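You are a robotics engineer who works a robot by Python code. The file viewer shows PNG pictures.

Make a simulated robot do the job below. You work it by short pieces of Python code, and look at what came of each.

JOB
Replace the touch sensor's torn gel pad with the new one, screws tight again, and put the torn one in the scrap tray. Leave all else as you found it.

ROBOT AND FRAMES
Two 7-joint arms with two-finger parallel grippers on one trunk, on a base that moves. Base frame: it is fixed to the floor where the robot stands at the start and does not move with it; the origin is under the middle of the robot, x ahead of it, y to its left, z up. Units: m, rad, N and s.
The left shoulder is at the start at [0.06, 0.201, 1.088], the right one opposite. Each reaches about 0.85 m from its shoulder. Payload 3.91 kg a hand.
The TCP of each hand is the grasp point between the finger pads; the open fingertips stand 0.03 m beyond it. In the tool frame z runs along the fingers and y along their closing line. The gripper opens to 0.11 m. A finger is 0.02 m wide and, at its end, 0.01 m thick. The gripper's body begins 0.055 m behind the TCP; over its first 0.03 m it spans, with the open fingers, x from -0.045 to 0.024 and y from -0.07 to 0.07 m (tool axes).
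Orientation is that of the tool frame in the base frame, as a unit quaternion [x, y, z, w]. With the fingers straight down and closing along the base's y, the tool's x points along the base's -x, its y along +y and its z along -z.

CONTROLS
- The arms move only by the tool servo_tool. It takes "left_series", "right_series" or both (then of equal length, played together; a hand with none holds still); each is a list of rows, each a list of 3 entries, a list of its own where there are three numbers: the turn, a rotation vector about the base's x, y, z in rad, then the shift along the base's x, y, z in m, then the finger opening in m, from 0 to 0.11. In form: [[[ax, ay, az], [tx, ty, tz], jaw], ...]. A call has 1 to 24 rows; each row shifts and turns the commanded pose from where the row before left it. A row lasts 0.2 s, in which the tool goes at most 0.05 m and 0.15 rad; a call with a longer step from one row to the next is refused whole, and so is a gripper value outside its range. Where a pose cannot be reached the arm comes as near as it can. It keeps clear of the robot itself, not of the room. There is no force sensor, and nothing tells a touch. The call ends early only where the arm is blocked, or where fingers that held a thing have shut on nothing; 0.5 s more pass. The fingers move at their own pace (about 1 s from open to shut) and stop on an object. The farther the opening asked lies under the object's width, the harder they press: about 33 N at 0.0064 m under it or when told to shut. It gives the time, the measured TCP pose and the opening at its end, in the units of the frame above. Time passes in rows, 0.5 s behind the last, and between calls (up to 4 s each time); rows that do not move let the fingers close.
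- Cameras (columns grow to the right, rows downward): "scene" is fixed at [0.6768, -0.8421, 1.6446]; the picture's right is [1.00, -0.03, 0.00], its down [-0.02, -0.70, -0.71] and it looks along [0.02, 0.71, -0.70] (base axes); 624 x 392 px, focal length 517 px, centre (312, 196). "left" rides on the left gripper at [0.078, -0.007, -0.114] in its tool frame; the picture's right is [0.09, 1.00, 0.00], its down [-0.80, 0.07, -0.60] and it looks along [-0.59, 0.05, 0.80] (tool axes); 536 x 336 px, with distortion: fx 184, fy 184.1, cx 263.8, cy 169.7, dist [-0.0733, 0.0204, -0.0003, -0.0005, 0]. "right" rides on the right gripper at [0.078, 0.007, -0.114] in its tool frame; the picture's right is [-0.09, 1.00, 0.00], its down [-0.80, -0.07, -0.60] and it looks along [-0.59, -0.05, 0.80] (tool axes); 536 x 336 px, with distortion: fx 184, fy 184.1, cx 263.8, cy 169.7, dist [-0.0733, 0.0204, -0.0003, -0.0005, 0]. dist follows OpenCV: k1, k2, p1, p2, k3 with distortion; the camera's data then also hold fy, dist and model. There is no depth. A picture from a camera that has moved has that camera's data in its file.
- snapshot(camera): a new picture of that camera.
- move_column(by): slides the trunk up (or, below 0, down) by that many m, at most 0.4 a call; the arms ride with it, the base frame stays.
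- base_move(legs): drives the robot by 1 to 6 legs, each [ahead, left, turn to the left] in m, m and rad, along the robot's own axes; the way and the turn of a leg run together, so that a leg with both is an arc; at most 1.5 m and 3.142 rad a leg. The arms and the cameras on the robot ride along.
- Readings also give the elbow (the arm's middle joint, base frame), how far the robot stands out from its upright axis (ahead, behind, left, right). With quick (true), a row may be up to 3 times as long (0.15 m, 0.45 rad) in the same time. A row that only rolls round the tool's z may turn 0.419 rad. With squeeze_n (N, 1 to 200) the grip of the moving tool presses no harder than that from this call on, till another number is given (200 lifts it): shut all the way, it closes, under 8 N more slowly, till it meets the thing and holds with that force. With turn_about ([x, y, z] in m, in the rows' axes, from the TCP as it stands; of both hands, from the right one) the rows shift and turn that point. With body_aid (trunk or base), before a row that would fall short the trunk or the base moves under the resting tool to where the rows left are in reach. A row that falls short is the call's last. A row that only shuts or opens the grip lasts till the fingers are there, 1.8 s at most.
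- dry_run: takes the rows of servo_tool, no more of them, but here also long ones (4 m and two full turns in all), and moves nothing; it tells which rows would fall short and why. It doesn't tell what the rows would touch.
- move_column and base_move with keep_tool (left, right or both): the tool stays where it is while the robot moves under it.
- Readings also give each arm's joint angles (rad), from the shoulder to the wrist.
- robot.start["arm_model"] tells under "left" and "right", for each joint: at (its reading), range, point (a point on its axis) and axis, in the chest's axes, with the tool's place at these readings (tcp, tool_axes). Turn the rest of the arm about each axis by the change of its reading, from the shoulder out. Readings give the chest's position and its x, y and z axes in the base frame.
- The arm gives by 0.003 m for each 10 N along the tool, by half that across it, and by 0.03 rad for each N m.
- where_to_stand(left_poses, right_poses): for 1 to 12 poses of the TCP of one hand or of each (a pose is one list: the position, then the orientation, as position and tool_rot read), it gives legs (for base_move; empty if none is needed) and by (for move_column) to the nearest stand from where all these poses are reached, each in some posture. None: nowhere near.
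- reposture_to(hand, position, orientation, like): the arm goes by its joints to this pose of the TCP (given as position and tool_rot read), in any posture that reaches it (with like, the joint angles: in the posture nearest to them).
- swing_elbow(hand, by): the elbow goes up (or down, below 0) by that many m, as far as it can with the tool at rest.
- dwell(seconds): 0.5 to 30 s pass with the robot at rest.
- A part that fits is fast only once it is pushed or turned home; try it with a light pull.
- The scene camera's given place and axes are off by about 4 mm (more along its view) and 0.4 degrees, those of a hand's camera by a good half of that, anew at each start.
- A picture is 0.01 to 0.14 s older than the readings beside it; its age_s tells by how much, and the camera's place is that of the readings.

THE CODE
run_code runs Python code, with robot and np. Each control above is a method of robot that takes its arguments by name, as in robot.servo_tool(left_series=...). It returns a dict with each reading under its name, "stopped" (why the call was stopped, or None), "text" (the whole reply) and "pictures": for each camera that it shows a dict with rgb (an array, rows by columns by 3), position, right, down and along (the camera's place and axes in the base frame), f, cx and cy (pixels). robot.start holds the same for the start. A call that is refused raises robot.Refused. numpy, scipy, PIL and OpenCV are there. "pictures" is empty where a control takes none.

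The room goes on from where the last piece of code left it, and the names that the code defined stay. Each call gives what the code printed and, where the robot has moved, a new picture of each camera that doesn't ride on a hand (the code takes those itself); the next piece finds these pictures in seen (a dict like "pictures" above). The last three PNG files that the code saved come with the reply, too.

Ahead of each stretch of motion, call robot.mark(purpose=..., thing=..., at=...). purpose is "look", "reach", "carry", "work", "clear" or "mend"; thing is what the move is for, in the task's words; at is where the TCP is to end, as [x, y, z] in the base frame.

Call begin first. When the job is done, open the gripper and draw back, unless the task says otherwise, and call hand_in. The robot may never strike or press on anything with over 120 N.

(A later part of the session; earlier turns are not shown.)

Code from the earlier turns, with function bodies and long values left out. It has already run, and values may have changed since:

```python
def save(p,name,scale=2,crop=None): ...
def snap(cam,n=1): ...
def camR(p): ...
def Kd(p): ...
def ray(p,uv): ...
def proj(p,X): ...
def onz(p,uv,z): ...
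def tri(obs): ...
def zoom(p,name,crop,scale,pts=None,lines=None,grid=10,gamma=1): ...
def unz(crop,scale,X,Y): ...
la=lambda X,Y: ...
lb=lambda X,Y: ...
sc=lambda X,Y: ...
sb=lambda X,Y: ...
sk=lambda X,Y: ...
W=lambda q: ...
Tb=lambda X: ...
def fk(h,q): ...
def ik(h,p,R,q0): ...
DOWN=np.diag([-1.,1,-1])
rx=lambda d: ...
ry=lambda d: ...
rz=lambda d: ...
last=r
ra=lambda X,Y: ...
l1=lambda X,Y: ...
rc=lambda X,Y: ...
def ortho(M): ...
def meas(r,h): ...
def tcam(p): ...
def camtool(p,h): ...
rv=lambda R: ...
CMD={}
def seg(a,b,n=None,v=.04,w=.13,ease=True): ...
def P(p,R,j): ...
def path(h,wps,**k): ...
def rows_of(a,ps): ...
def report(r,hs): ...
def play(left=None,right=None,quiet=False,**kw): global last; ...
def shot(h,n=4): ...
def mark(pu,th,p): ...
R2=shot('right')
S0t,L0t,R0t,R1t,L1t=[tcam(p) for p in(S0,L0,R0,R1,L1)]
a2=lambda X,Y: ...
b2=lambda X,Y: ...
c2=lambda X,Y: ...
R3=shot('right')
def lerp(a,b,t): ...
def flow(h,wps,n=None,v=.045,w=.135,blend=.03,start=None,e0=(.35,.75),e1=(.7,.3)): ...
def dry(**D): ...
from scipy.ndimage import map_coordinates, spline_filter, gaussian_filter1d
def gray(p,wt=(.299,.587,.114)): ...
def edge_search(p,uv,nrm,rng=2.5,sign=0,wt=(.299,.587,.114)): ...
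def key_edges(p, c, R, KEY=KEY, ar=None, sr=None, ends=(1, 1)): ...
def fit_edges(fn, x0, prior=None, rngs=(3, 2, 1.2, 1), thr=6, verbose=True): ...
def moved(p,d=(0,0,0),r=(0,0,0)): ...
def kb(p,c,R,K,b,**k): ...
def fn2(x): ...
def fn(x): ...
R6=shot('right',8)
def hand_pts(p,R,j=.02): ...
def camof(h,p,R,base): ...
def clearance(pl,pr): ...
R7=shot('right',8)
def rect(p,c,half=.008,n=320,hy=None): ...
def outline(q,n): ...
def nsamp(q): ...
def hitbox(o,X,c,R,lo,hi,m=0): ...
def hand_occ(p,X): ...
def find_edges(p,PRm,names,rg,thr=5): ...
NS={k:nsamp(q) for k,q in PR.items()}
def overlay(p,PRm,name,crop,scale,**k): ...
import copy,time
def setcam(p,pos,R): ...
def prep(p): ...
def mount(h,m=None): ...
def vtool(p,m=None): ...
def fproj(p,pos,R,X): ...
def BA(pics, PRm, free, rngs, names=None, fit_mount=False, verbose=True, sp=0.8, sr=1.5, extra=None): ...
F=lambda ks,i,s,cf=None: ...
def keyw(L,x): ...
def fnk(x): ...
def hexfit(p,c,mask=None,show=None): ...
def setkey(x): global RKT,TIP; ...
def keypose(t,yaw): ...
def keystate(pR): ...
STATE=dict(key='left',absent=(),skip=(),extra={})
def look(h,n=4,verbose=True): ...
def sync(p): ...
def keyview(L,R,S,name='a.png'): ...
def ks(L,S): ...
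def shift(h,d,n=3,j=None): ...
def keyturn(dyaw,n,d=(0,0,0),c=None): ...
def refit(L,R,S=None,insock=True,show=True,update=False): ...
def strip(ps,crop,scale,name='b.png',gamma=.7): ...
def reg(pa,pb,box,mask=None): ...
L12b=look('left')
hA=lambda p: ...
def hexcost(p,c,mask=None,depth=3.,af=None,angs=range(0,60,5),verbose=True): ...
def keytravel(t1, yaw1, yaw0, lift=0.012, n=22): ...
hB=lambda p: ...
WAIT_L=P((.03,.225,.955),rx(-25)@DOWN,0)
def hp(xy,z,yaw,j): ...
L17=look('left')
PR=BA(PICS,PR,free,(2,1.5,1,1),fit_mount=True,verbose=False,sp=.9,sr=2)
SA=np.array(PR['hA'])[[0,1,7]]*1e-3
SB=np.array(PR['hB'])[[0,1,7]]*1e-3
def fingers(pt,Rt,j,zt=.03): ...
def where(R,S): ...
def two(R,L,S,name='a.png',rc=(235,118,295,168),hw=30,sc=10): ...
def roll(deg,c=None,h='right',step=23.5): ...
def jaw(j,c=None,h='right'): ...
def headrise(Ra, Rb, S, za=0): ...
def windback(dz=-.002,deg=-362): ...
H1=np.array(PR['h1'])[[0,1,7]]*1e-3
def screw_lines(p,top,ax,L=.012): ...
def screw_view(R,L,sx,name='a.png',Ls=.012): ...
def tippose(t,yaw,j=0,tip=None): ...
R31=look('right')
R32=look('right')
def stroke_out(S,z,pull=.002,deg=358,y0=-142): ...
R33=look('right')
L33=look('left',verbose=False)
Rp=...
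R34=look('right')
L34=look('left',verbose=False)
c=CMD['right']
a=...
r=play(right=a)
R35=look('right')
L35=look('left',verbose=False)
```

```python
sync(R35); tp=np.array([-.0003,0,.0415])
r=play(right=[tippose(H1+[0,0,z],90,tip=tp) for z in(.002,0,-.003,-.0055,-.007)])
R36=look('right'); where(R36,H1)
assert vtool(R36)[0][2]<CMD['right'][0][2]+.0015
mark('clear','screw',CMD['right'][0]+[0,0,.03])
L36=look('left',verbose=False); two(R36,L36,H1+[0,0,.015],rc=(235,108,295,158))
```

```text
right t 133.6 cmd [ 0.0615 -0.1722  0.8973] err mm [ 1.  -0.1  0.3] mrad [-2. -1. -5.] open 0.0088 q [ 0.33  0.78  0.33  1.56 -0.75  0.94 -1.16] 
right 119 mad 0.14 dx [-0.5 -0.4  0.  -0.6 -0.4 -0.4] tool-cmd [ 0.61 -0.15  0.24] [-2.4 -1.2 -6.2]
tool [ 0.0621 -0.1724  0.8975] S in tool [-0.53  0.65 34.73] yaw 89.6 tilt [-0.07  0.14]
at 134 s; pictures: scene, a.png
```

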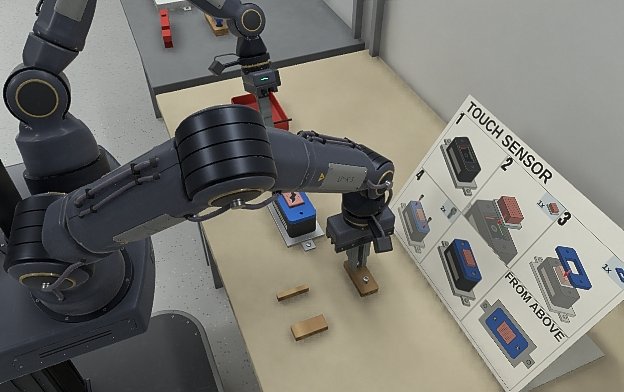

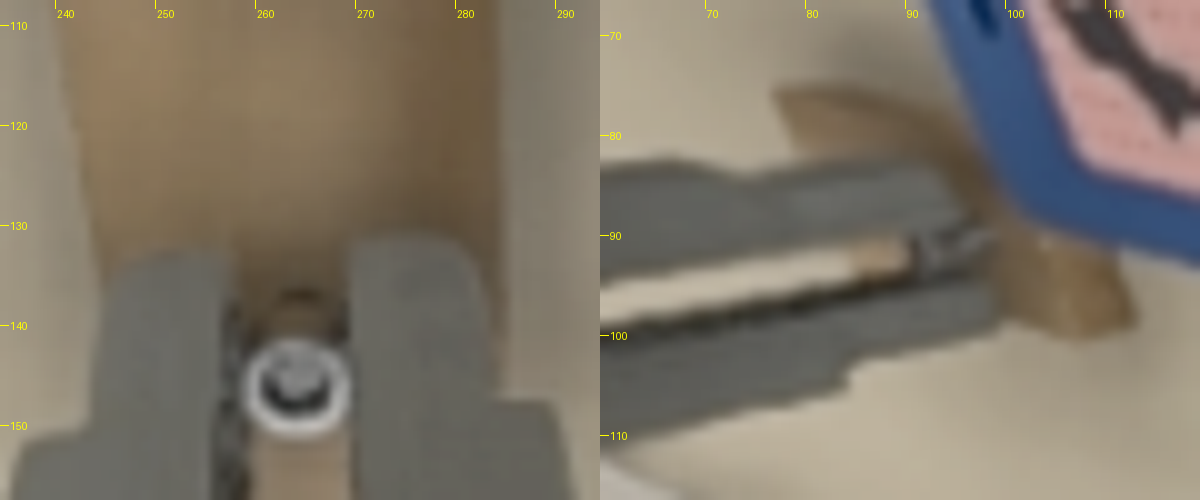

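```python
sync(R36); STATE['absent']=('hA','hB','h2','h1')
r=play(right=jaw(.018))
R37=look('right',verbose=False)
FC=np.array(PR['frame'][:2])*1e-3; YS=90+PR['body'][2]
mark('reach','blue frame',[FC[0],FC[1],.9333])
a=flow('right',[hp(H1,.935,90,.024),hp((.045,-.12),.965,90,.05),hp(FC,.968,YS,.072),hp(FC,.949,YS,.072)])
r=play(right=a)
R38=look('right');L38=look('left',verbose=False)
fr3=[F('frame',0,1),F('frame',1,1),F('frame',2,1)]
PRn=BA([R38,L38],{k:v for k,v in PR.items()},fr3+[F('gel',0,1),F('gel',1,1),F('gel',2,1)],(1.5,1,1)); print(np.round(PRn['frame'],2),np.round(PRn['gel'],2))
overlay(R38,{k:v for k,v in PRn.items() if k not in STATE['absent']},'a.png',(150,20,380,200),5)
def bottom_z(p,k,zs=np.arange(845,859,.25)):
    X,N=outline(PR[k],NS[k]); m=((p['position']-X)*N).sum(1)>.06; m&=~hand_occ(p,X); X=X[m]; v=[]
    for z in zs:
        X[:,2]=z*1e-3; u=proj(p,X); v.append(np.mean(map_coordinates(gray(p),[u[:,1],u[:,0]],order=3,prefilter=False,mode='nearest')))
    g=np.gradient(v); return zs[g.argmin()],zs[g.argmax()]
print([bottom_z(p,k) for p,k in((R2,'holder'),(R3,'holder'),(R3,'rest1'),(L12b,'holder'),(L12b,'card'),(L17,'plate'))],[bottom_z(p,'frame',np.arange(897,906,.25)) for p in(R7,L17)])
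```

```text
right t 134.4 cmd [ 0.0621 -0.1724  0.8975] err mm [0.6 0.3 0.3] mrad [1. 0. 1.] open 0.0178 q [ 0.33  0.78  0.33  1.56 -0.75  0.94 -1.16] 
right t 136.5 cmd [ 0.0028 -0.0017  0.949 ] err mm [ 0.2 -1.1  0.3] mrad [ 3. -1.  4.] open 0.0717 q [-0.03  0.73  0.39  1.73 -0.73  0.99 -0.73] 
right 158 mad 0.23 dx [ 0.5  1.7 -0.6 -0.  -0.1 -3. ] tool-cmd [0.95 1.03 0.14] [ 1.4 -0.8  1.6]
right 170 mad 0.13 dx [ 0.3  0.9 -0.8 -0.3 -0.   0.3] tool-cmd [ 0.74  0.2  -0.06] [ 1.1 -0.8  4.9]
left 359 mad 0.13 dx [-0.1  0.2 -0.2  0.  -0.7  1.2] tool-cmd [-0.41 -1.61 -1.13] [ 2.5 -9.2  8.5]
[  2.49  -2.69   0.38  28.99  56.     8.38 902.   909.49] [  2.3   -2.69  -0.05  15.3   21.47   1.5  905.   914.63]
[(np.float64(851.0), np.float64(853.75)), (np.float64(851.0), np.float64(854.0)), (np.float64(851.25), np.float64(854.0)), (np.float64(849.5), np.float64(858.75)), (np.float64(851.75), np.float64(856.0)), (np.float64(854.75), np.float64(858.0))] [(np.float64(902.75), np.float64(900.5)), (np.float64(897.0), np.float64(900.75))]
at 136 s; pictures: scene, a.png
```

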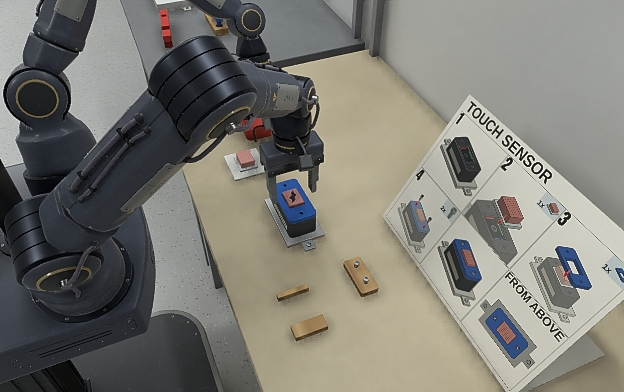

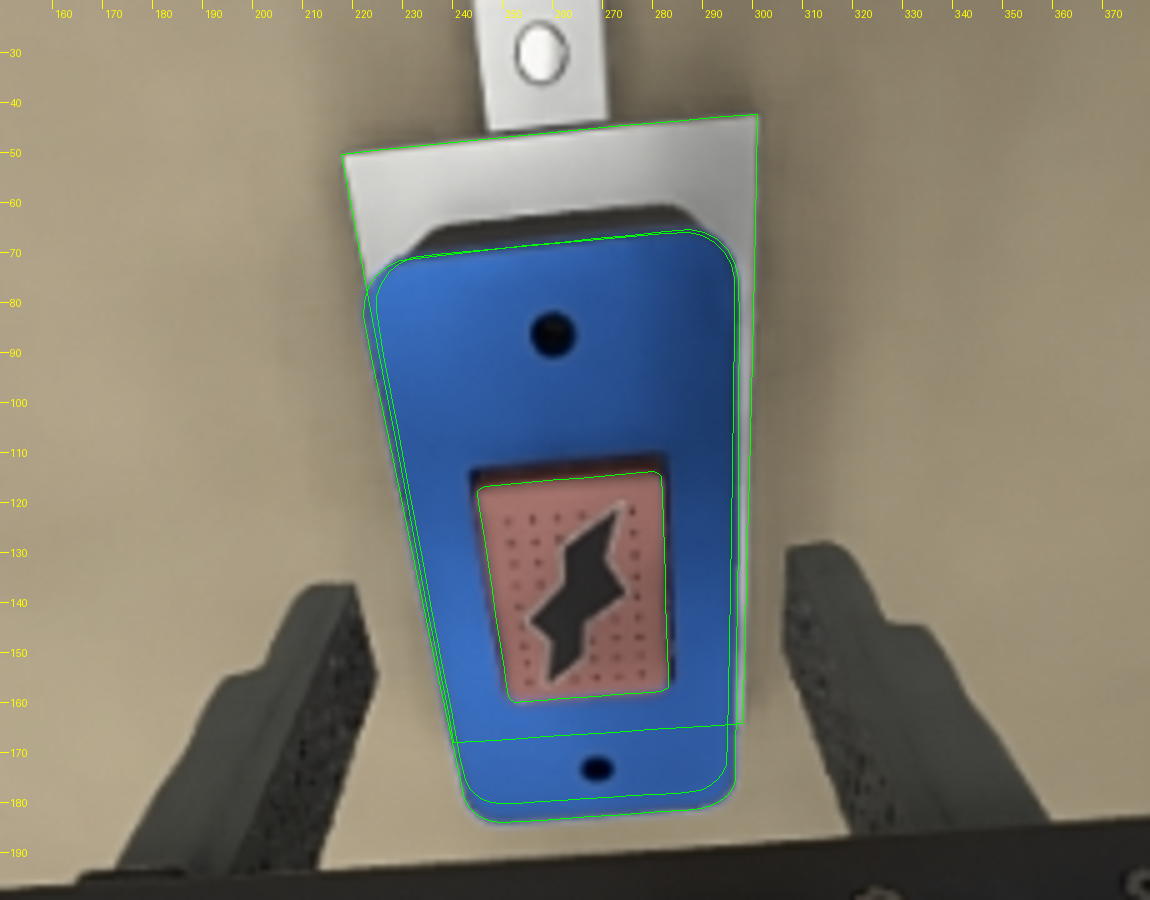

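```python
sync(R38); PR0=copy.deepcopy(PR); PR['frame']=PRn['frame']; PR['gel']=PRn['gel']
FCn=np.array(PR['frame'][:2])*1e-3
a=path('right',[hp(FCn,.9333,90.1,.068)],n=3); a+=jaw(0,a[-1])
r=play(right=a)
R39=look('right'); FR_IN=vtool(R39)
print(r['right_opening'])
assert .054<r['right_opening']<.06
FREST=np.array([.10,0])
mark('carry','blue frame',[FREST[0],FREST[1],.883])
r=play(right=shift('right',[0,0,.026],n=5))
STATE['absent']=('hA','hB','h2','h1','frame'); STATE['extra']={'right':[((-.056,-.029,.023),(.056,.029,.032))]}
R40=look('right');L40=look('left',verbose=False); zoom(L40,'b.png',(30,20,200,120),6,gamma=.6); zoom(R40,'a.png',(150,20,380,200),4)
```

```text
right t 138.5 cmd [ 0.0025 -0.0027  0.9333] err mm [0.3 0.6 0.1] mrad [ 3.  2. -4.] open 0.0577 q [-0.02  0.76  0.38  1.74 -0.75  0.95 -0.71] 
right 113 mad 0.28 dx [ 0.5 -0.4  0.3 -0.5  0.9  0.8] tool-cmd [ 0.08 -0.22  1.14] [ 0.3  2.7 -2.1]
0.0577
right t 139.8 cmd [ 0.0025 -0.0027  0.9593] err mm [-0.9  0.8  0.2] mrad [ 2.  4. -4.] open 0.0577 q [-0.03  0.71  0.4   1.73 -0.71  1.01 -0.74] 
right 18 mad 0.18 dx [-0.1 -0.1  0.  -0.   0.1  0.1] tool-cmd [-0.66  0.61  0.05] [-0.7  4.4 -4. ]
at 140 s; pictures: scene, b.png, a.png
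```

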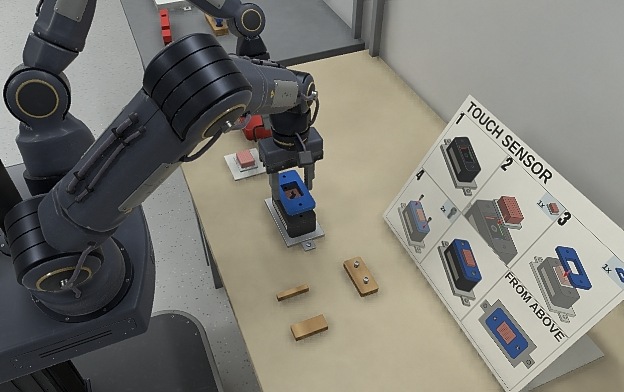

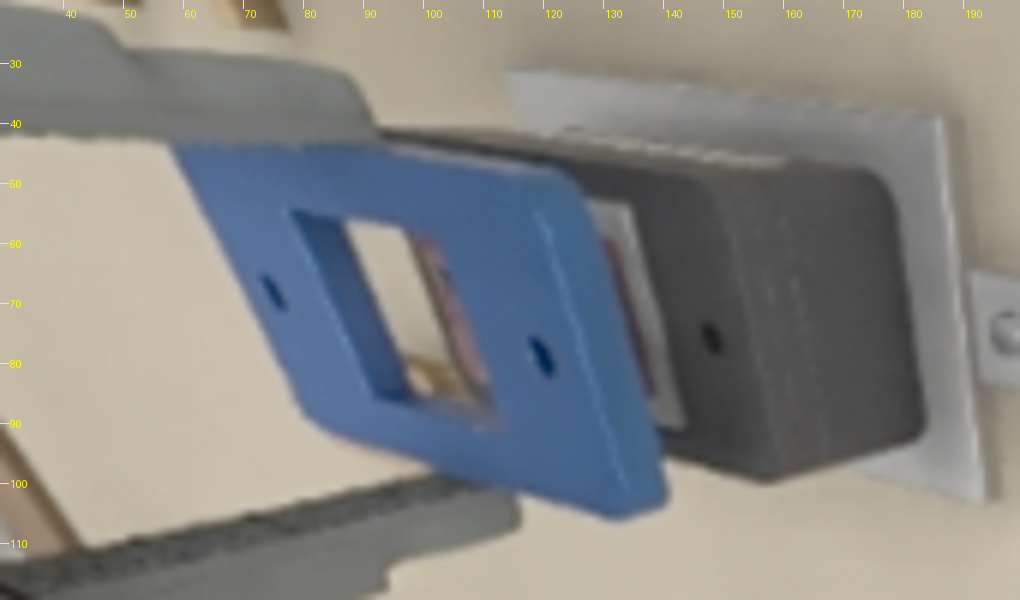

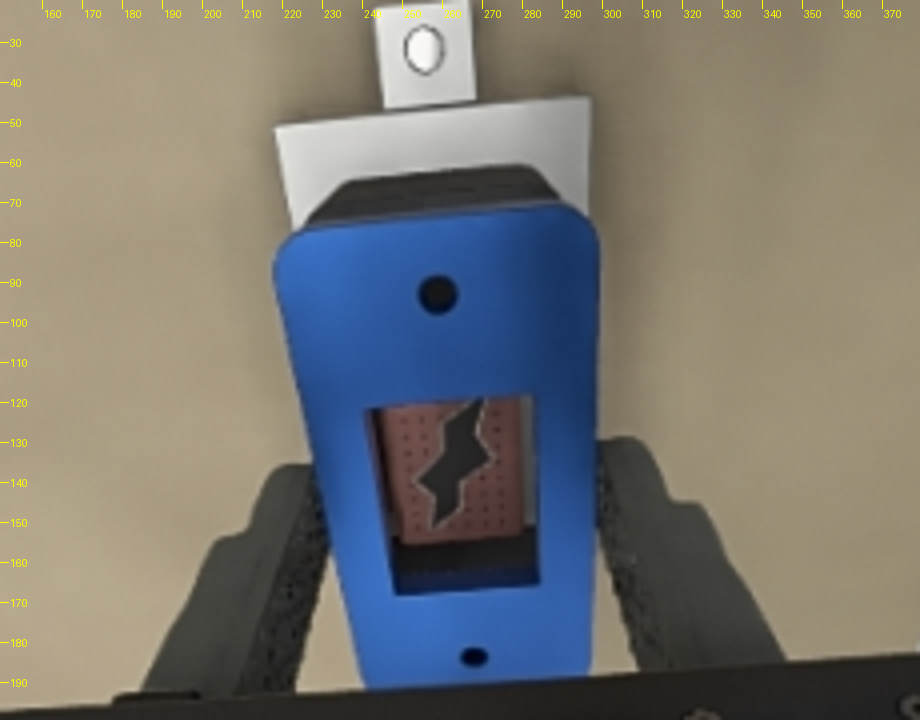

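```python
FREST=np.array([.105,0])
mark('carry','blue frame',[FREST[0],FREST[1],.8836])
a=flow('right',[hp(FREST,.962,90,0),hp(FREST,.8836,90,0)],blend=.022,e1=(.7,.35,.12))
r=play(right=a)
R41=look('right');L41=look('left',verbose=False); zoom(L41,'b.png',(60,20,260,180),5,gamma=.6)
assert vtool(R41)[0][2]<.8862
mark('clear','blue frame',[FREST[0],FREST[1],.96])
r=play(right=jaw(.068))
STATE['extra']={}
GC=np.array(PR['gel'][:2])*1e-3
mark('reach','torn gel pad',[GC[0],GC[1],.935])
a=flow('right',[hp(FREST,.968,90,.068),hp(GC,.968,YS,.048),hp(GC,.955,YS,.046)],blend=.025)
r=play(right=a)
R42=look('right');L42=look('left',verbose=False); zoom(L42,'c.png',(60,20,260,180),5,gamma=.6); zoom(R42,'a.png',(100,20,340,200),5,gamma=.6)
```

```text
right t 141.6 cmd [0.105  0.     0.8836] err mm [ 0.4 -0.1  0.8] mrad [ 2.  1. -3.] open 0.0577 q [-0.01  1.05  0.35  1.31 -0.77  1.04 -0.88] 
right 115 mad 0.2 dx [ 0.2 -0.9  1.5  0.  -1.7  0.9] tool-cmd [ 0.07 -0.7   2.27] [ 0.3  0.4 -0.4]
right t 142.4 cmd [0.105  0.     0.8836] err mm [-0.2 -0.2 -0.4] mrad [ 2.  4. -3.] open 0.0674 q [-0.01  1.05  0.35  1.31 -0.77  1.04 -0.88] 
right t 144.3 cmd [ 0.0023 -0.0027  0.955 ] err mm [-1.5  1.   1.2] mrad [ 3. -1. -2.] open 0.0457 q [-0.04  0.71  0.39  1.74 -0.71  0.99 -0.73] 
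right 163 mad 0.21 dx [ 1.2 -0.5  0.4  0.5 -1.6  0.1] tool-cmd [-0.64  0.5   1.88] [ 2.9 -3.6 -1.8]
at 144 s; pictures: scene, b.png, c.png, a.png
```

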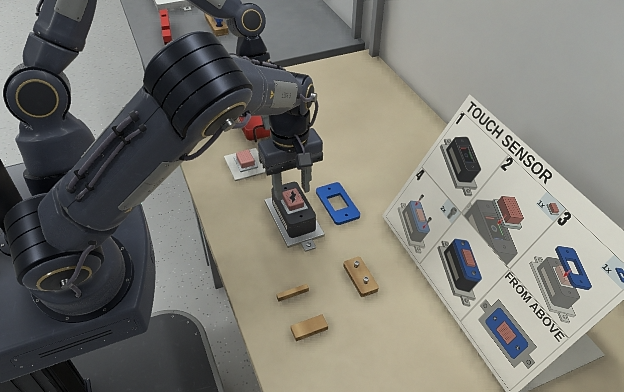

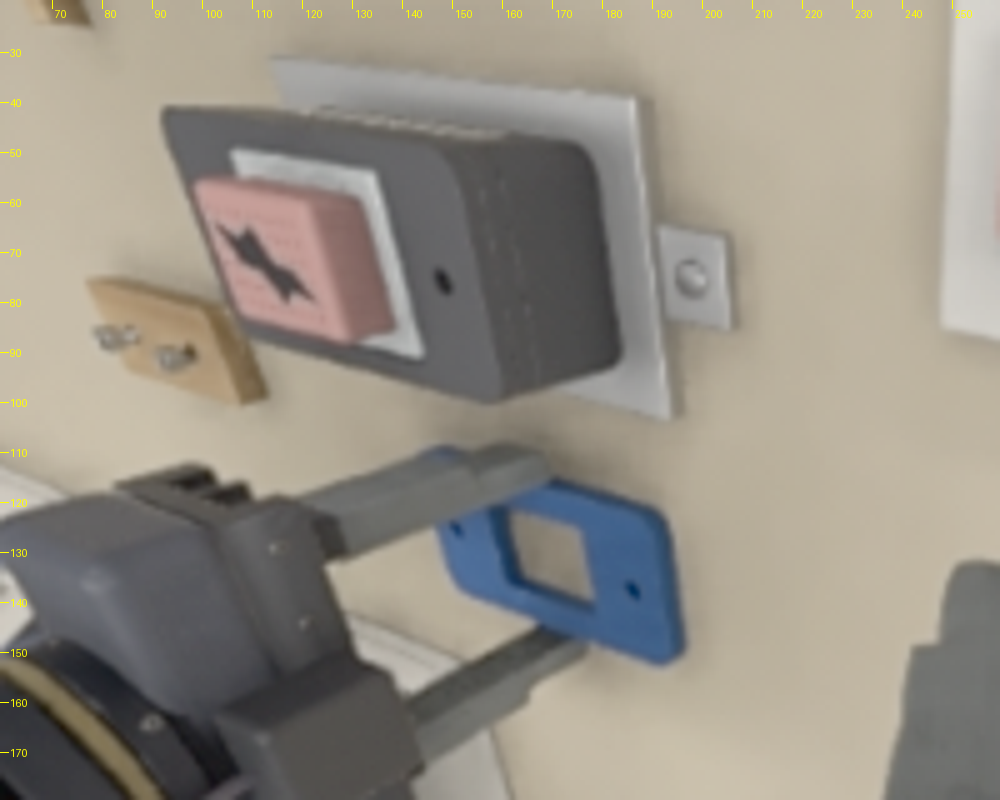

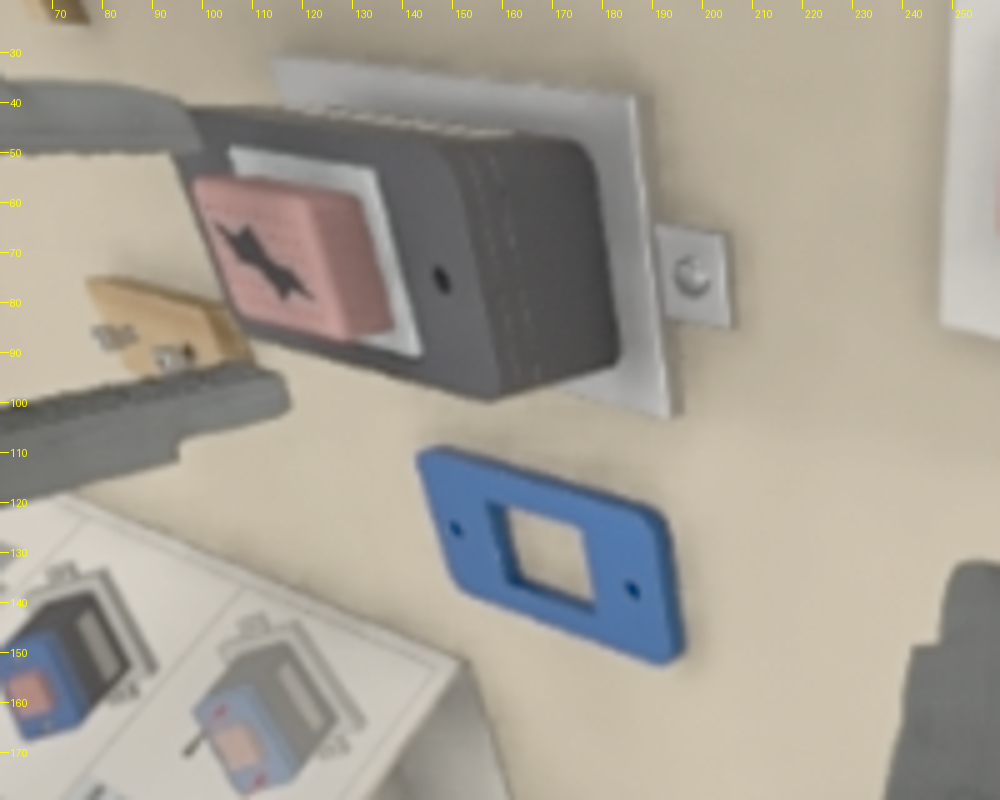

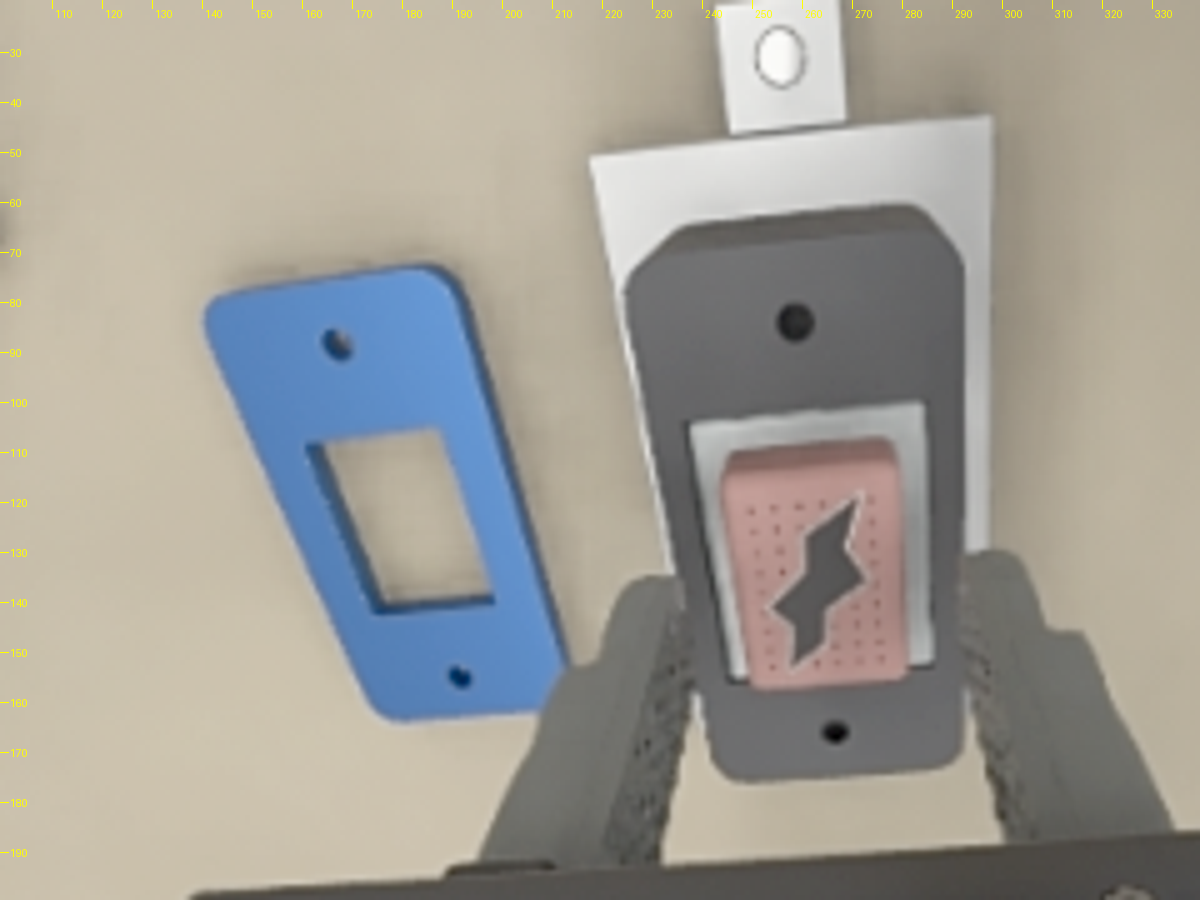

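```python
def add(k,q): PR[k]=[float(v) for v in q]; NS[k]=nsamp(q)
PR['body'][7]=901.
add('tA',[SA[0]*1e3,SA[1]*1e3,0,3,3,3,901,901]);add('tB',[SB[0]*1e3,SB[1]*1e3,0,3,3,3,901,901])
add('carrier',[2.3,-2.7,0,21,27,0,901,901])
fa=onz(R42,(167.3,88.3),.8595);fb=onz(R42,(191.5,154.9),.8595); print(fa,fb)
fc=(fa+fb)/2*1e3
add('lframe',[fc[0],fc[1],0,29,56,8.4,851,859.5]);add('lA',[fa[0]*1e3,fa[1]*1e3,0,3.3,3.3,3.3,859.5,859.5]);add('lB',[fb[0]*1e3,fb[1]*1e3,0,3.3,3.3,3.3,859.5,859.5])
fr=[([(k,7,1) for k in('body','tA','tB')],2),F('carrier',7,1)]+[F('carrier',i,2) for i in range(5)]+[F('gel',i,1) for i in range(3)]+[F(k,i,1) for k in('tA','tB','lA','lB') for i in(0,1)]+[F('lframe',i,2) for i in(0,1,2)]+[F(['lframe','lA','lB'],7,2),([(k,i,1) for k in('tA','tB') for i in(3,4,5)],1),([(k,i,1) for k in('lA','lB') for i in(3,4,5)],1)]
PR=BA([R42,L42,R41],PR,fr,(2,1.5,1,1))
for k in('body','tA','tB','carrier','gel','lframe','lA','lB'): print(k,np.round(PR[k],2))
vis=lambda p:{k:v for k,v in PR.items() if k not in p['absent']}
overlay(R42,vis(R42),'a.png',(120,30,320,190),5,gamma=.6)
overlay(R6,{'a':PR['new'],'b':[-35.74,198.5,-.5,21,27,0,0,863],'c':[-35.74,198.5,-.5,21,27,0,0,856.5],'d':PR['card']},'b.png',(185,70,240,135),14)
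print([onz(L1t,q,.854) for q in[(675/2.5,317/2.5),(837/2.5,335/2.5)]],tri([(S0t,sc(243,243)),(L0t,lb(1165,213))]),tri([(S0t,sc(540,176)),(L0t,lb(1195,502))]))
```

```text
[ 0.105  -0.0433  0.8595] [0.1056 0.0435 0.8595]
right 377 mad 0.1 dx [ 1.2 -0.4 -0.8 -0.6 -0.5  0.4] tool-cmd [-0.67  0.62  0.63] [ 1.8 -2.5 -1.5]
left 572 mad 0.11 dx [ 0.1  0.4  0.2  0.5 -0.5  1.8] tool-cmd [-0.22 -1.28 -0.87] [ 3.  -8.9  9.1]
right 153 mad 0.13 dx [-0.2 -0.8 -0.3  0.4 -0.4  0.7] tool-cmd [-0.41 -0.57  0.47] [ 0.7  1.6 -0.6]
body [  2.65  -1.68  -0.36  28.99  56.     8.38 857.   900.71]
tA [  2.44 -44.99   0.     3.14   3.14   3.14 901.   900.71]
tB [  3.08  41.22   0.     3.14   3.14   3.14 901.   900.71]
carrier [  2.28  -1.88  -0.19  21.28  27.63   0.   901.   900.52]
gel [  2.96  -2.83  -0.01  15.3   21.47   1.5  905.   914.63]
lframe [104.57  -0.17  -0.03  29.    56.     8.4  851.   859.59]
lA [104.66 -43.23   0.     3.2    3.2    3.2  859.5  859.59]
lB [104.77  42.82   0.     3.2    3.2    3.2  859.5  859.59]
[array([0.103 , 0.2777, 0.854 ]), array([0.1059, 0.4244, 0.854 ])] (array([0.0104, 0.4174, 0.8624]), [array([ 0.38, -0.26]), array([-0.16, -0.58])]) (array([0.1002, 0.4164, 0.8609]), [array([-0.11,  0.11]), array([0.06, 0.17])])
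at 144 s; pictures: a.png, b.png
```

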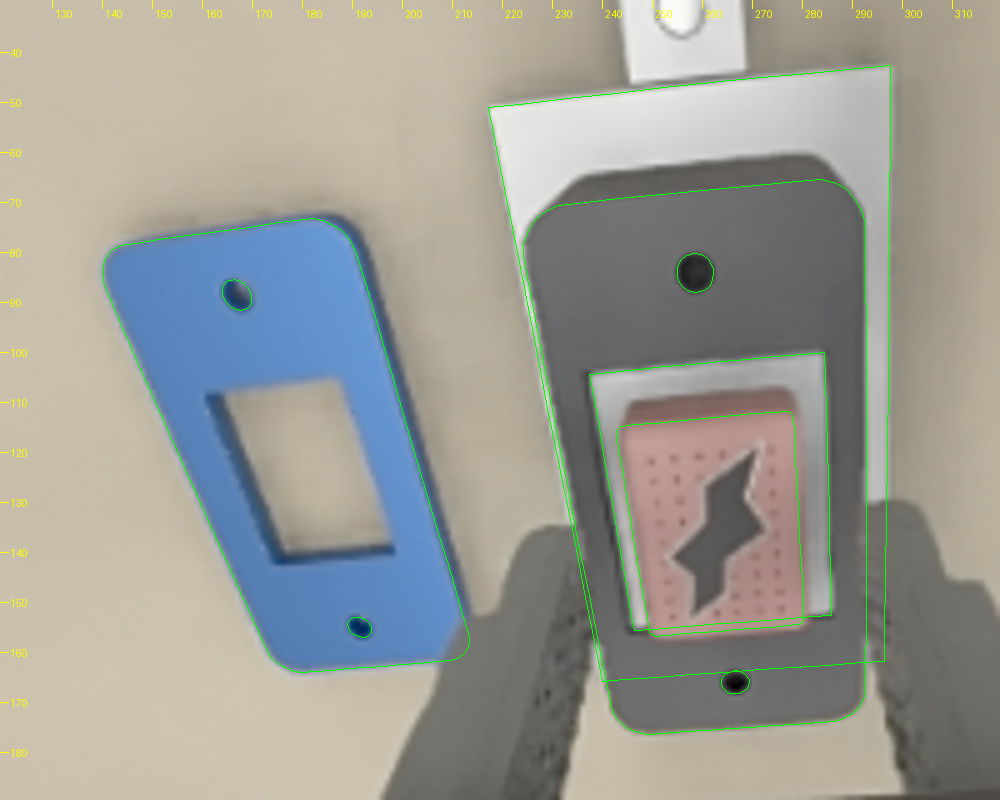

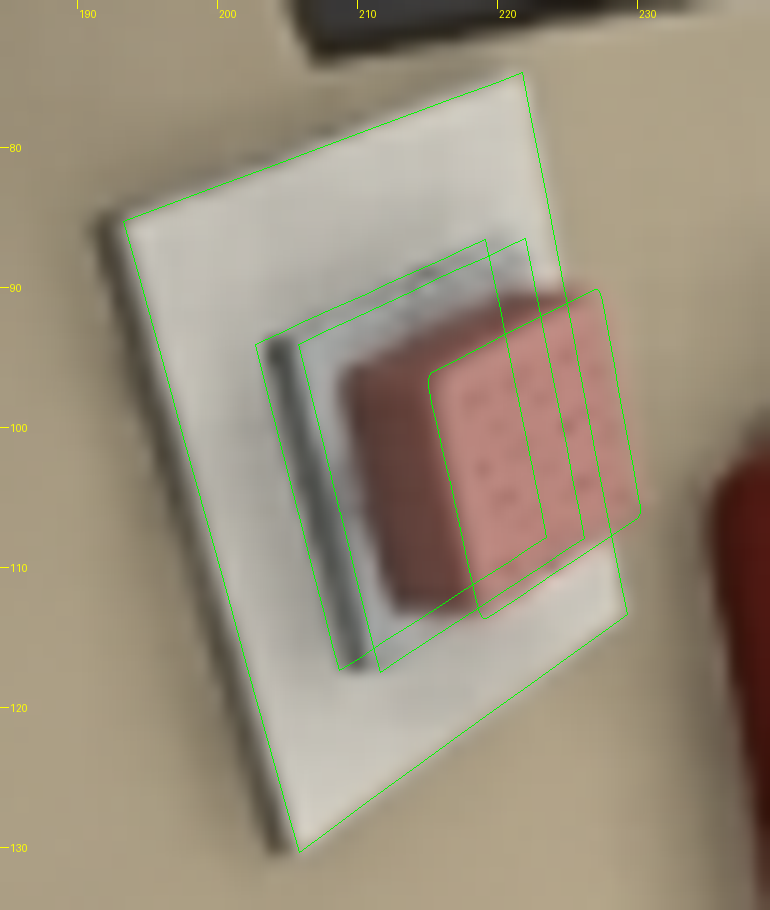

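```python
sync(R42); sync(L42)
GC=np.array([.0023,-.0027])
a=path('right',[hp(GC,.9345,89.9,.040)],n=3); a+=jaw(0,a[-1])
r=play(right=a,squeeze_n=8)
assert .026<r['right_opening']<.034
TR=np.array([.05,.33])
mark('carry','torn gel pad',[TR[0],TR[1],.90])
r=play(right=shift('right',[0,0,.024],n=4))
STATE['absent']=('hA','hB','h2','h1','frame','gel','carrier'); PADBOX=[((-.028,-.022,.033),(.028,.022,.039)),((-.022,-.016,.02),(.022,.016,.034))]; STATE['extra']={'right':PADBOX}
R43=look('right');L43=look('left',verbose=False); zoom(L43,'b.png',(50,20,200,120),7,gamma=.6); zoom(R43,'a.png',(200,40,330,200),5,gamma=.6)
```

```text
right t 146.2 cmd [ 0.0023 -0.0027  0.9345] err mm [ 0.3  0.3 -0.4] mrad [2. 4. 4.] open 0.0317 q [-0.03  0.76  0.37  1.74 -0.74  0.95 -0.72] 
right t 147.4 cmd [ 0.0023 -0.0027  0.9585] err mm [ 0.2 -1.3  0.1] mrad [2. 4. 4.] open 0.0311 q [-0.02  0.71  0.41  1.73 -0.71  1.01 -0.74] 
right 205 mad 0.09 dx [-0.4  0.2  0.2 -0.2  0.3 -0.1] tool-cmd [-0.71 -0.77  0.57] [2.3 4.6 1.3]
at 147 s; pictures: scene, b.png, a.png
```

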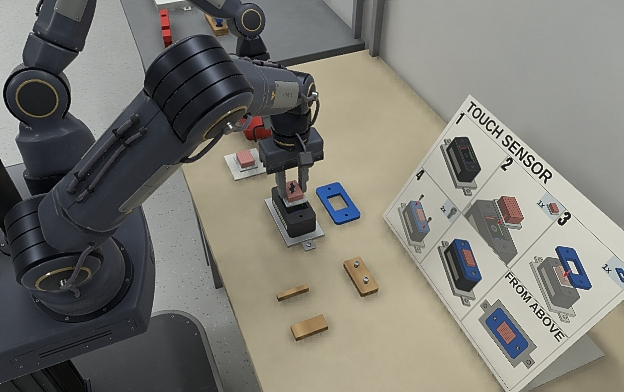

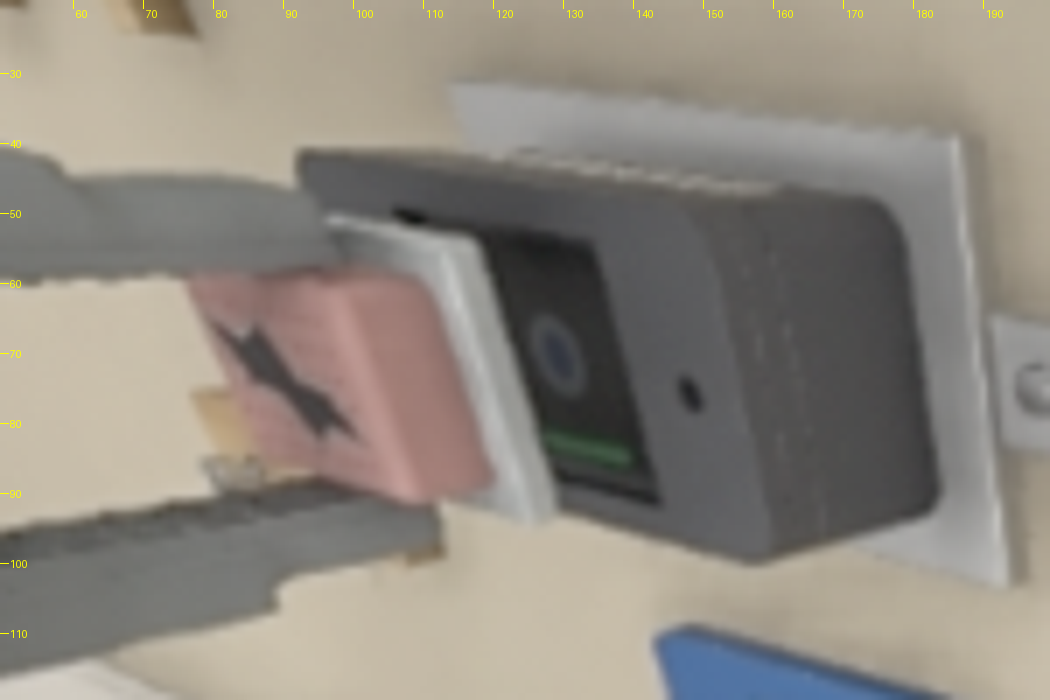

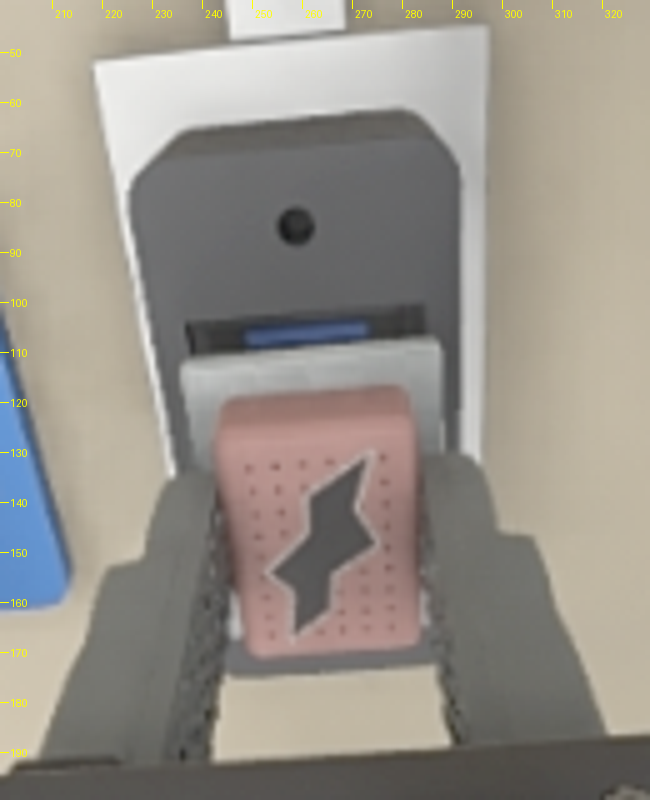

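```python
sync(R43)
pl=flow('left',[P((.0,.52,.975),rx(-25)@DOWN,0)])
pr=[CMD['right']]+flow('right',[hp(TR,.962,90,0),hp(TR,.9025,90,0)],v=.042,e1=(.7,.35,.15))
n=max(len(pl),len(pr)); pl+=[pl[-1]]*(n-len(pl))
cl=clearance(pl,pr); print(cl); assert cl[0].min()>.05
d=dry(left=pl,right=pr); assert d['text'].startswith('every row')
r=play(left=pl,right=pr)
R44=look('right');L44=look('left'); zoom(L44,'b.png',(20,20,260,190),5,gamma=.6); zoom(R44,'a.png',(170,0,400,200),5,gamma=.6)
```

```text
[[0.15  0.167 0.178 0.179 0.18  0.18  0.181 0.17  0.141 0.104 0.097 0.095 0.095]
 [0.919 0.922 0.925 0.928 0.931 0.933 0.936 0.938 0.939 0.939 0.939 0.939 0.939]
 [0.929 0.929 0.929 0.93  0.93  0.93  0.931 0.931 0.932 0.921 0.893 0.879 0.872]]
DRY every row is in reach
left t 151.1 cmd [0.    0.52  0.975] err mm [0.7 2.3 1.3] mrad [ 0. -5.  1.] open 0.0038 q [ 0.57  0.6  -0.05  1.31  0.1   1.29 -0.65] 
right t 151.1 cmd [0.05   0.33   0.9025] err mm [ 0.4  0.2 -3.9] mrad [-2. -1. -1.] open 0.0311 q [-0.67  1.57  0.38  0.48 -0.65  1.4  -0.64] 
Traceback (most recent call last):
  File "code64", line 9, in <module>
    R44=look('right');L44=look('left'); zoom(L44,'b.png',(20,20,260,190),5,gamma=.6); zoom(R44,'a.png',(170,0,400,200),5,gamma=.6)
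  File "code27", line 14, in look
    BA([p],PR,[],(3,2,1.2,1),verbose=verbose,sp=.6); ALL.append(p); return p
    ~~^^^^^^^^^^^^^^^^^^^^^^^^^^^^^^^^^^^^^^^^^^^^^
  File "code25", line 40, in BA
    w0=np.concatenate([e[4] for Ei in E for e in Ei])
ValueError: need at least one array to concatenate
at 151 s; pictures: scene
```

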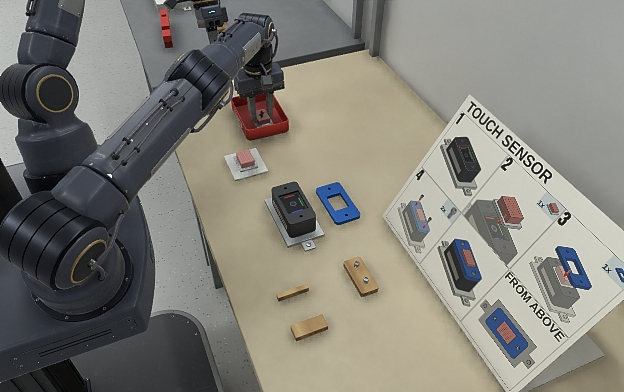

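```python
R44=shot('right');L44=look('left'); print(camtool(R44,'right')[0],last['chest position'],last['trunk travel left (down, up)'])
zoom(L44,'b.png',(20,20,260,190),4,gamma=.6); zoom(R44,'a.png',(170,0,400,200),4,gamma=.6)
```

```text
left 264 mad 0.12 dx [-0.4 -0.2 -0.5  0.8 -0.  -0.2] tool-cmd [ 0.59  1.49 -0.19] [-0.3 -3.2  0.5]
[0.0513 0.33   0.9003] [0.2028, -0.1924, 1.0883] [-0.532, 0.058]
at 151 s; pictures: b.png, a.png
```

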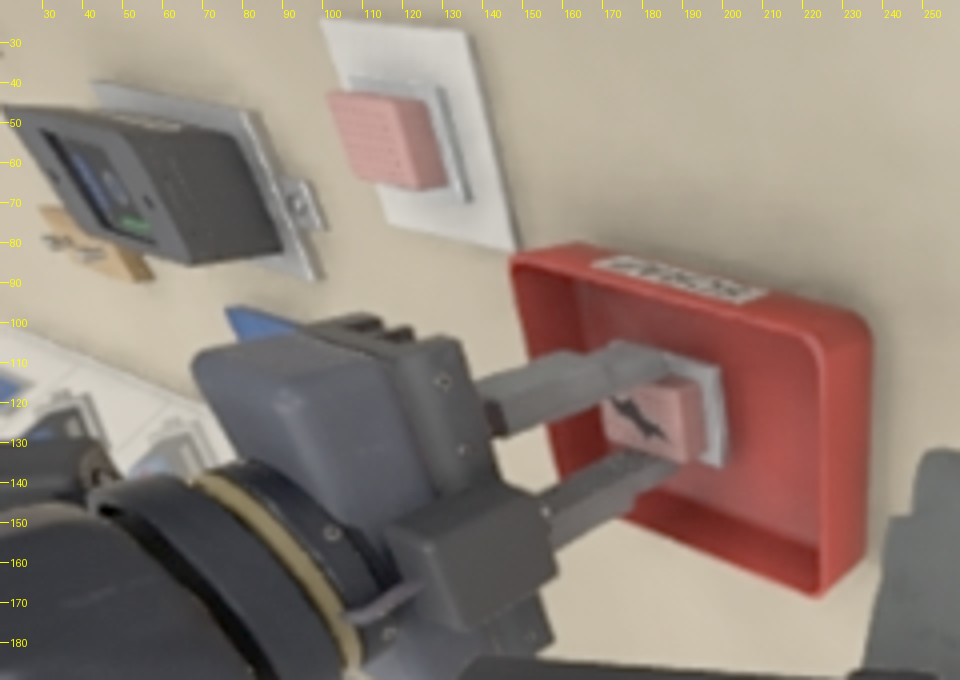

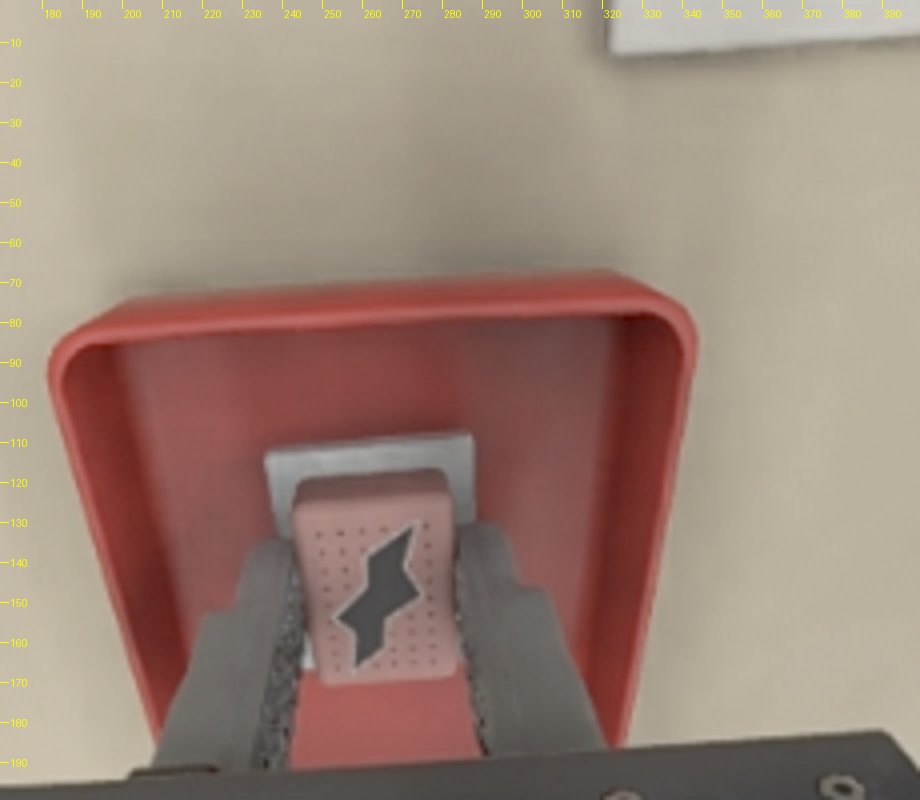

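```python
q4=lambda X,Y:unz((170,0),4,X,Y)
wr=onz(R44,q4(85,470),.887)[0]-onz(R44,q4(665,470),.887)[0]
zs=np.arange(.85,.865,.0005); wf=[onz(R44,q4(150,470),z)[0]-onz(R44,q4(597,470),z)[0] for z in zs]
zf=zs[np.abs(np.array(wf)-wr).argmin()]; print(wr,zf)
dz=float(np.clip(zf-.8607,-.004,0))
a=(shift('right',[0,0,dz],n=1) if dz<-.001 else [CMD['right']]); 
if dz<-.001: play(right=a)
mark('clear','torn gel pad',[TR[0],TR[1],.94])
r=play(right=jaw(.044))
NC=np.array(PR['new'][:2])*1e-3; STATE['extra']={}
mark('reach','new gel pad',[NC[0],NC[1],.8965])
r=play(right=flow('right',[hp(TR,.952,90,.044),hp(NC,.95,89.5,.044),hp(NC,.92,89.5,.044)],blend=.022))
R45=look('right');L45=look('left'); zoom(L45,'b.png',(20,20,260,190),4,gamma=.6); overlay(R45,{k:PR[k] for k in('new','card')},'a.png',(200,70,330,190),7,gamma=.8)
```

```text
0.10418347973689929 0.85
right t 151.5 cmd [0.05   0.33   0.8985] err mm [ 1.8 -1.2 -2.8] mrad [-1.  2. -1.] open 0.0311 q [-0.67  1.58  0.38  0.48 -0.66  1.4  -0.64] 
right t 152.3 cmd [0.05   0.33   0.8985] err mm [ 1.5 -1.3 -2.7] mrad [-3.  1. -1.] open 0.0442 q [-0.67  1.58  0.38  0.48 -0.65  1.4  -0.64] 
right t 154.4 cmd [-0.0357  0.1985  0.92  ] err mm [ 0.9 -1.2 -1.9] mrad [-6. -2. -1.] open 0.0442 q [-0.46  1.06  0.38  1.48 -0.72  1.02 -0.36] 
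right 117 mad 0.11 dx [-0.3 -0.1 -0.3 -0.6  0.3 -0.4] tool-cmd [ 0.85 -0.34 -1.42] [-7.3 -1.1 -1.1]
left 235 mad 0.1 dx [-0.4 -0.1 -0.3  1.2  0.1  0. ] tool-cmd [0.6  1.59 0.03] [ 0.3 -3.2  0.7]
at 154 s; pictures: scene, b.png, a.png
```

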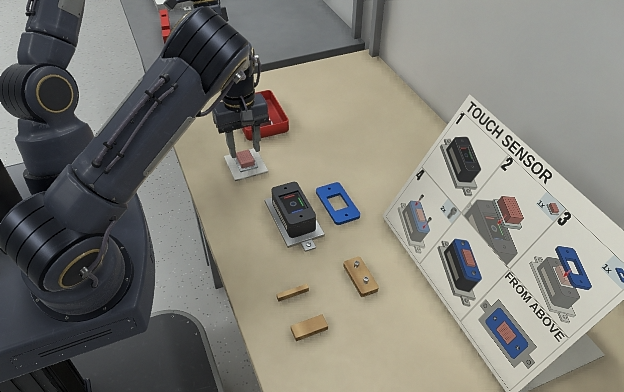

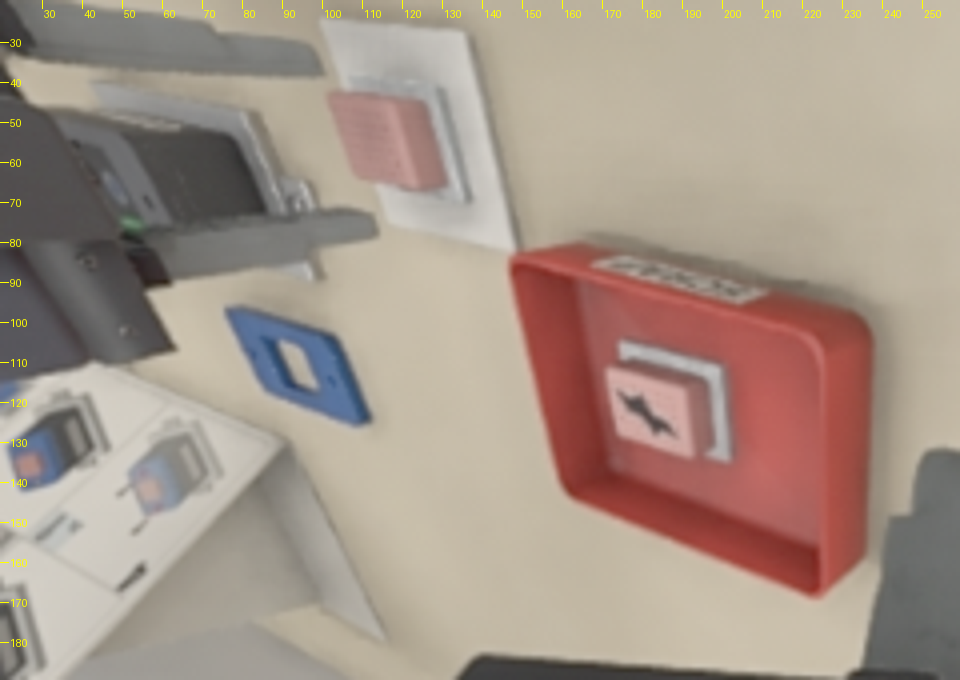

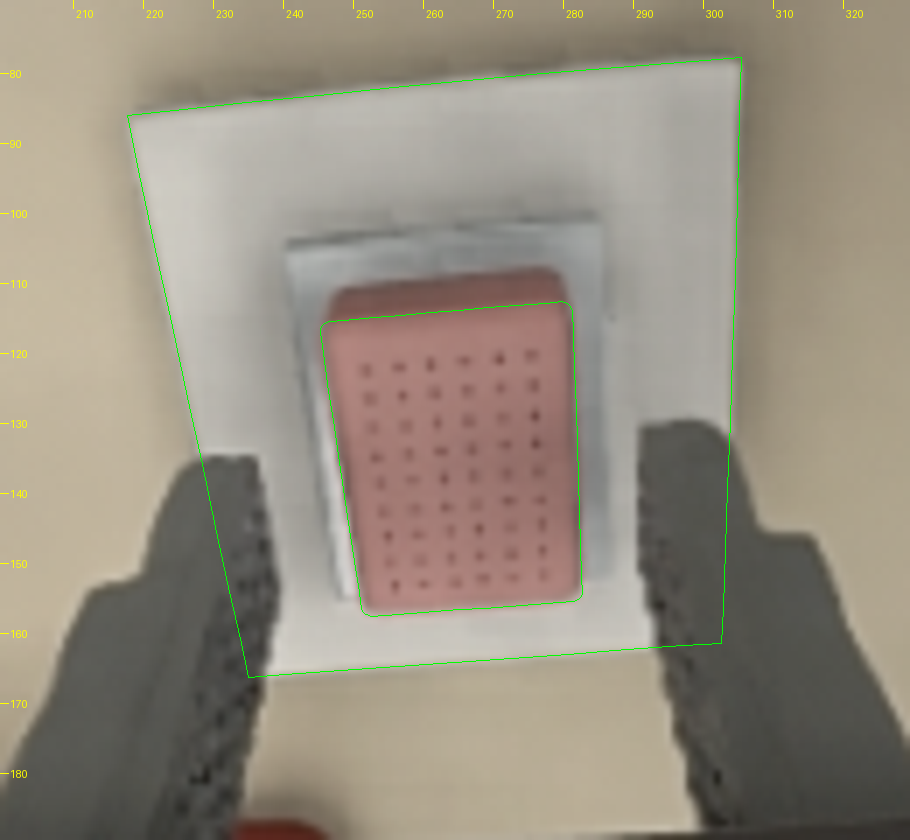

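```python
sync(R45); sync(L45)
a=path('right',[hp(NC,.8966,89.5,.040)],n=3); a+=jaw(0,a[-1])
r=play(right=a,squeeze_n=8)
assert .028<r['right_opening']<.034
R46=look('right'); where(R46,np.r_[NC,.8767]); sync(R46)
PC=np.array([.0027,-.0018])
mark('carry','new gel pad',[PC[0],PC[1],.9345])
pr=flow('right',[hp(NC,.962,89.5,0),hp(PC,.966,YS,0),hp(PC,.944,YS,0)],v=.038,e0=(.2,.6),e1=(.7,.4,.15))
pl=[CMD['left']]*3+flow('left',[WAIT_L])
n=max(len(pl),len(pr)); pl+=[pl[-1]]*(n-len(pl)); pr+=[pr[-1]]*(n-len(pr))
cl=clearance(pl,pr); print(cl); assert cl[0].min()>.05
r=play(left=pl,right=pr)
STATE['absent']=('hA','hB','h2','h1','frame','gel','carrier','new'); STATE['extra']={'right':PADBOX}
R47=look('right');L47=look('left'); zoom(L47,'b.png',(70,30,170,110),8,gamma=.6); zoom(R47,'a.png',(210,60,320,190),7,gamma=.6)
```

```text
right t 156.1 cmd [-0.0357  0.1985  0.8966] err mm [-0.1  0.5 -1.4] mrad [ 4. -2. -1.] open 0.0317 q [-0.45  1.1   0.36  1.49 -0.74  0.97 -0.35] 
right 85 mad 0.16 dx [ 0.1  0.1  0.  -0.9  0.   0.1] tool-cmd [-0.18  0.68 -0.29] [ 1.  -1.7 -1.4]
tool [-0.0359  0.1992  0.8963] S in tool [ 0.7  -0.15 19.61] yaw 89.4 tilt [-0.1  -0.06]
[[0.228 0.229 0.24  0.257 0.259 0.251 0.242 0.234 0.215 0.177 0.148 0.135]
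 [0.939 0.939 0.939 0.938 0.936 0.933 0.931 0.928 0.925 0.922 0.92  0.919]
 [0.873 0.894 0.925 0.933 0.933 0.934 0.935 0.935 0.931 0.919 0.914 0.914]]
left t 159.7 cmd [0.03  0.225 0.955] err mm [-0.6 -0.1  0.5] mrad [ 0. -5.  1.] open 0.0038 q [ 0.03  0.63  0.03  1.7   0.09  0.81 -0.08] 
right t 159.7 cmd [ 0.0027 -0.0018  0.944 ] err mm [ 0.2 -1.2 -0.1] mrad [ 4. -2. -4.] open 0.0315 q [-0.03  0.74  0.38  1.74 -0.73  0.96 -0.72] 
right 241 mad 0.1 dx [-0.6 -0.8 -0.1 -0.9  0.8 -0.1] tool-cmd [-0.9  -1.28  0.36] [ 2.4 -0.5 -2.8]
left 381 mad 0.11 dx [-0.4 -0.7  0.3  0.2 -1.1 -0.5] tool-cmd [-0.83 -1.22 -0.03] [ 0.1 -3.1  0.5]
at 160 s; pictures: scene, b.png, a.png
```

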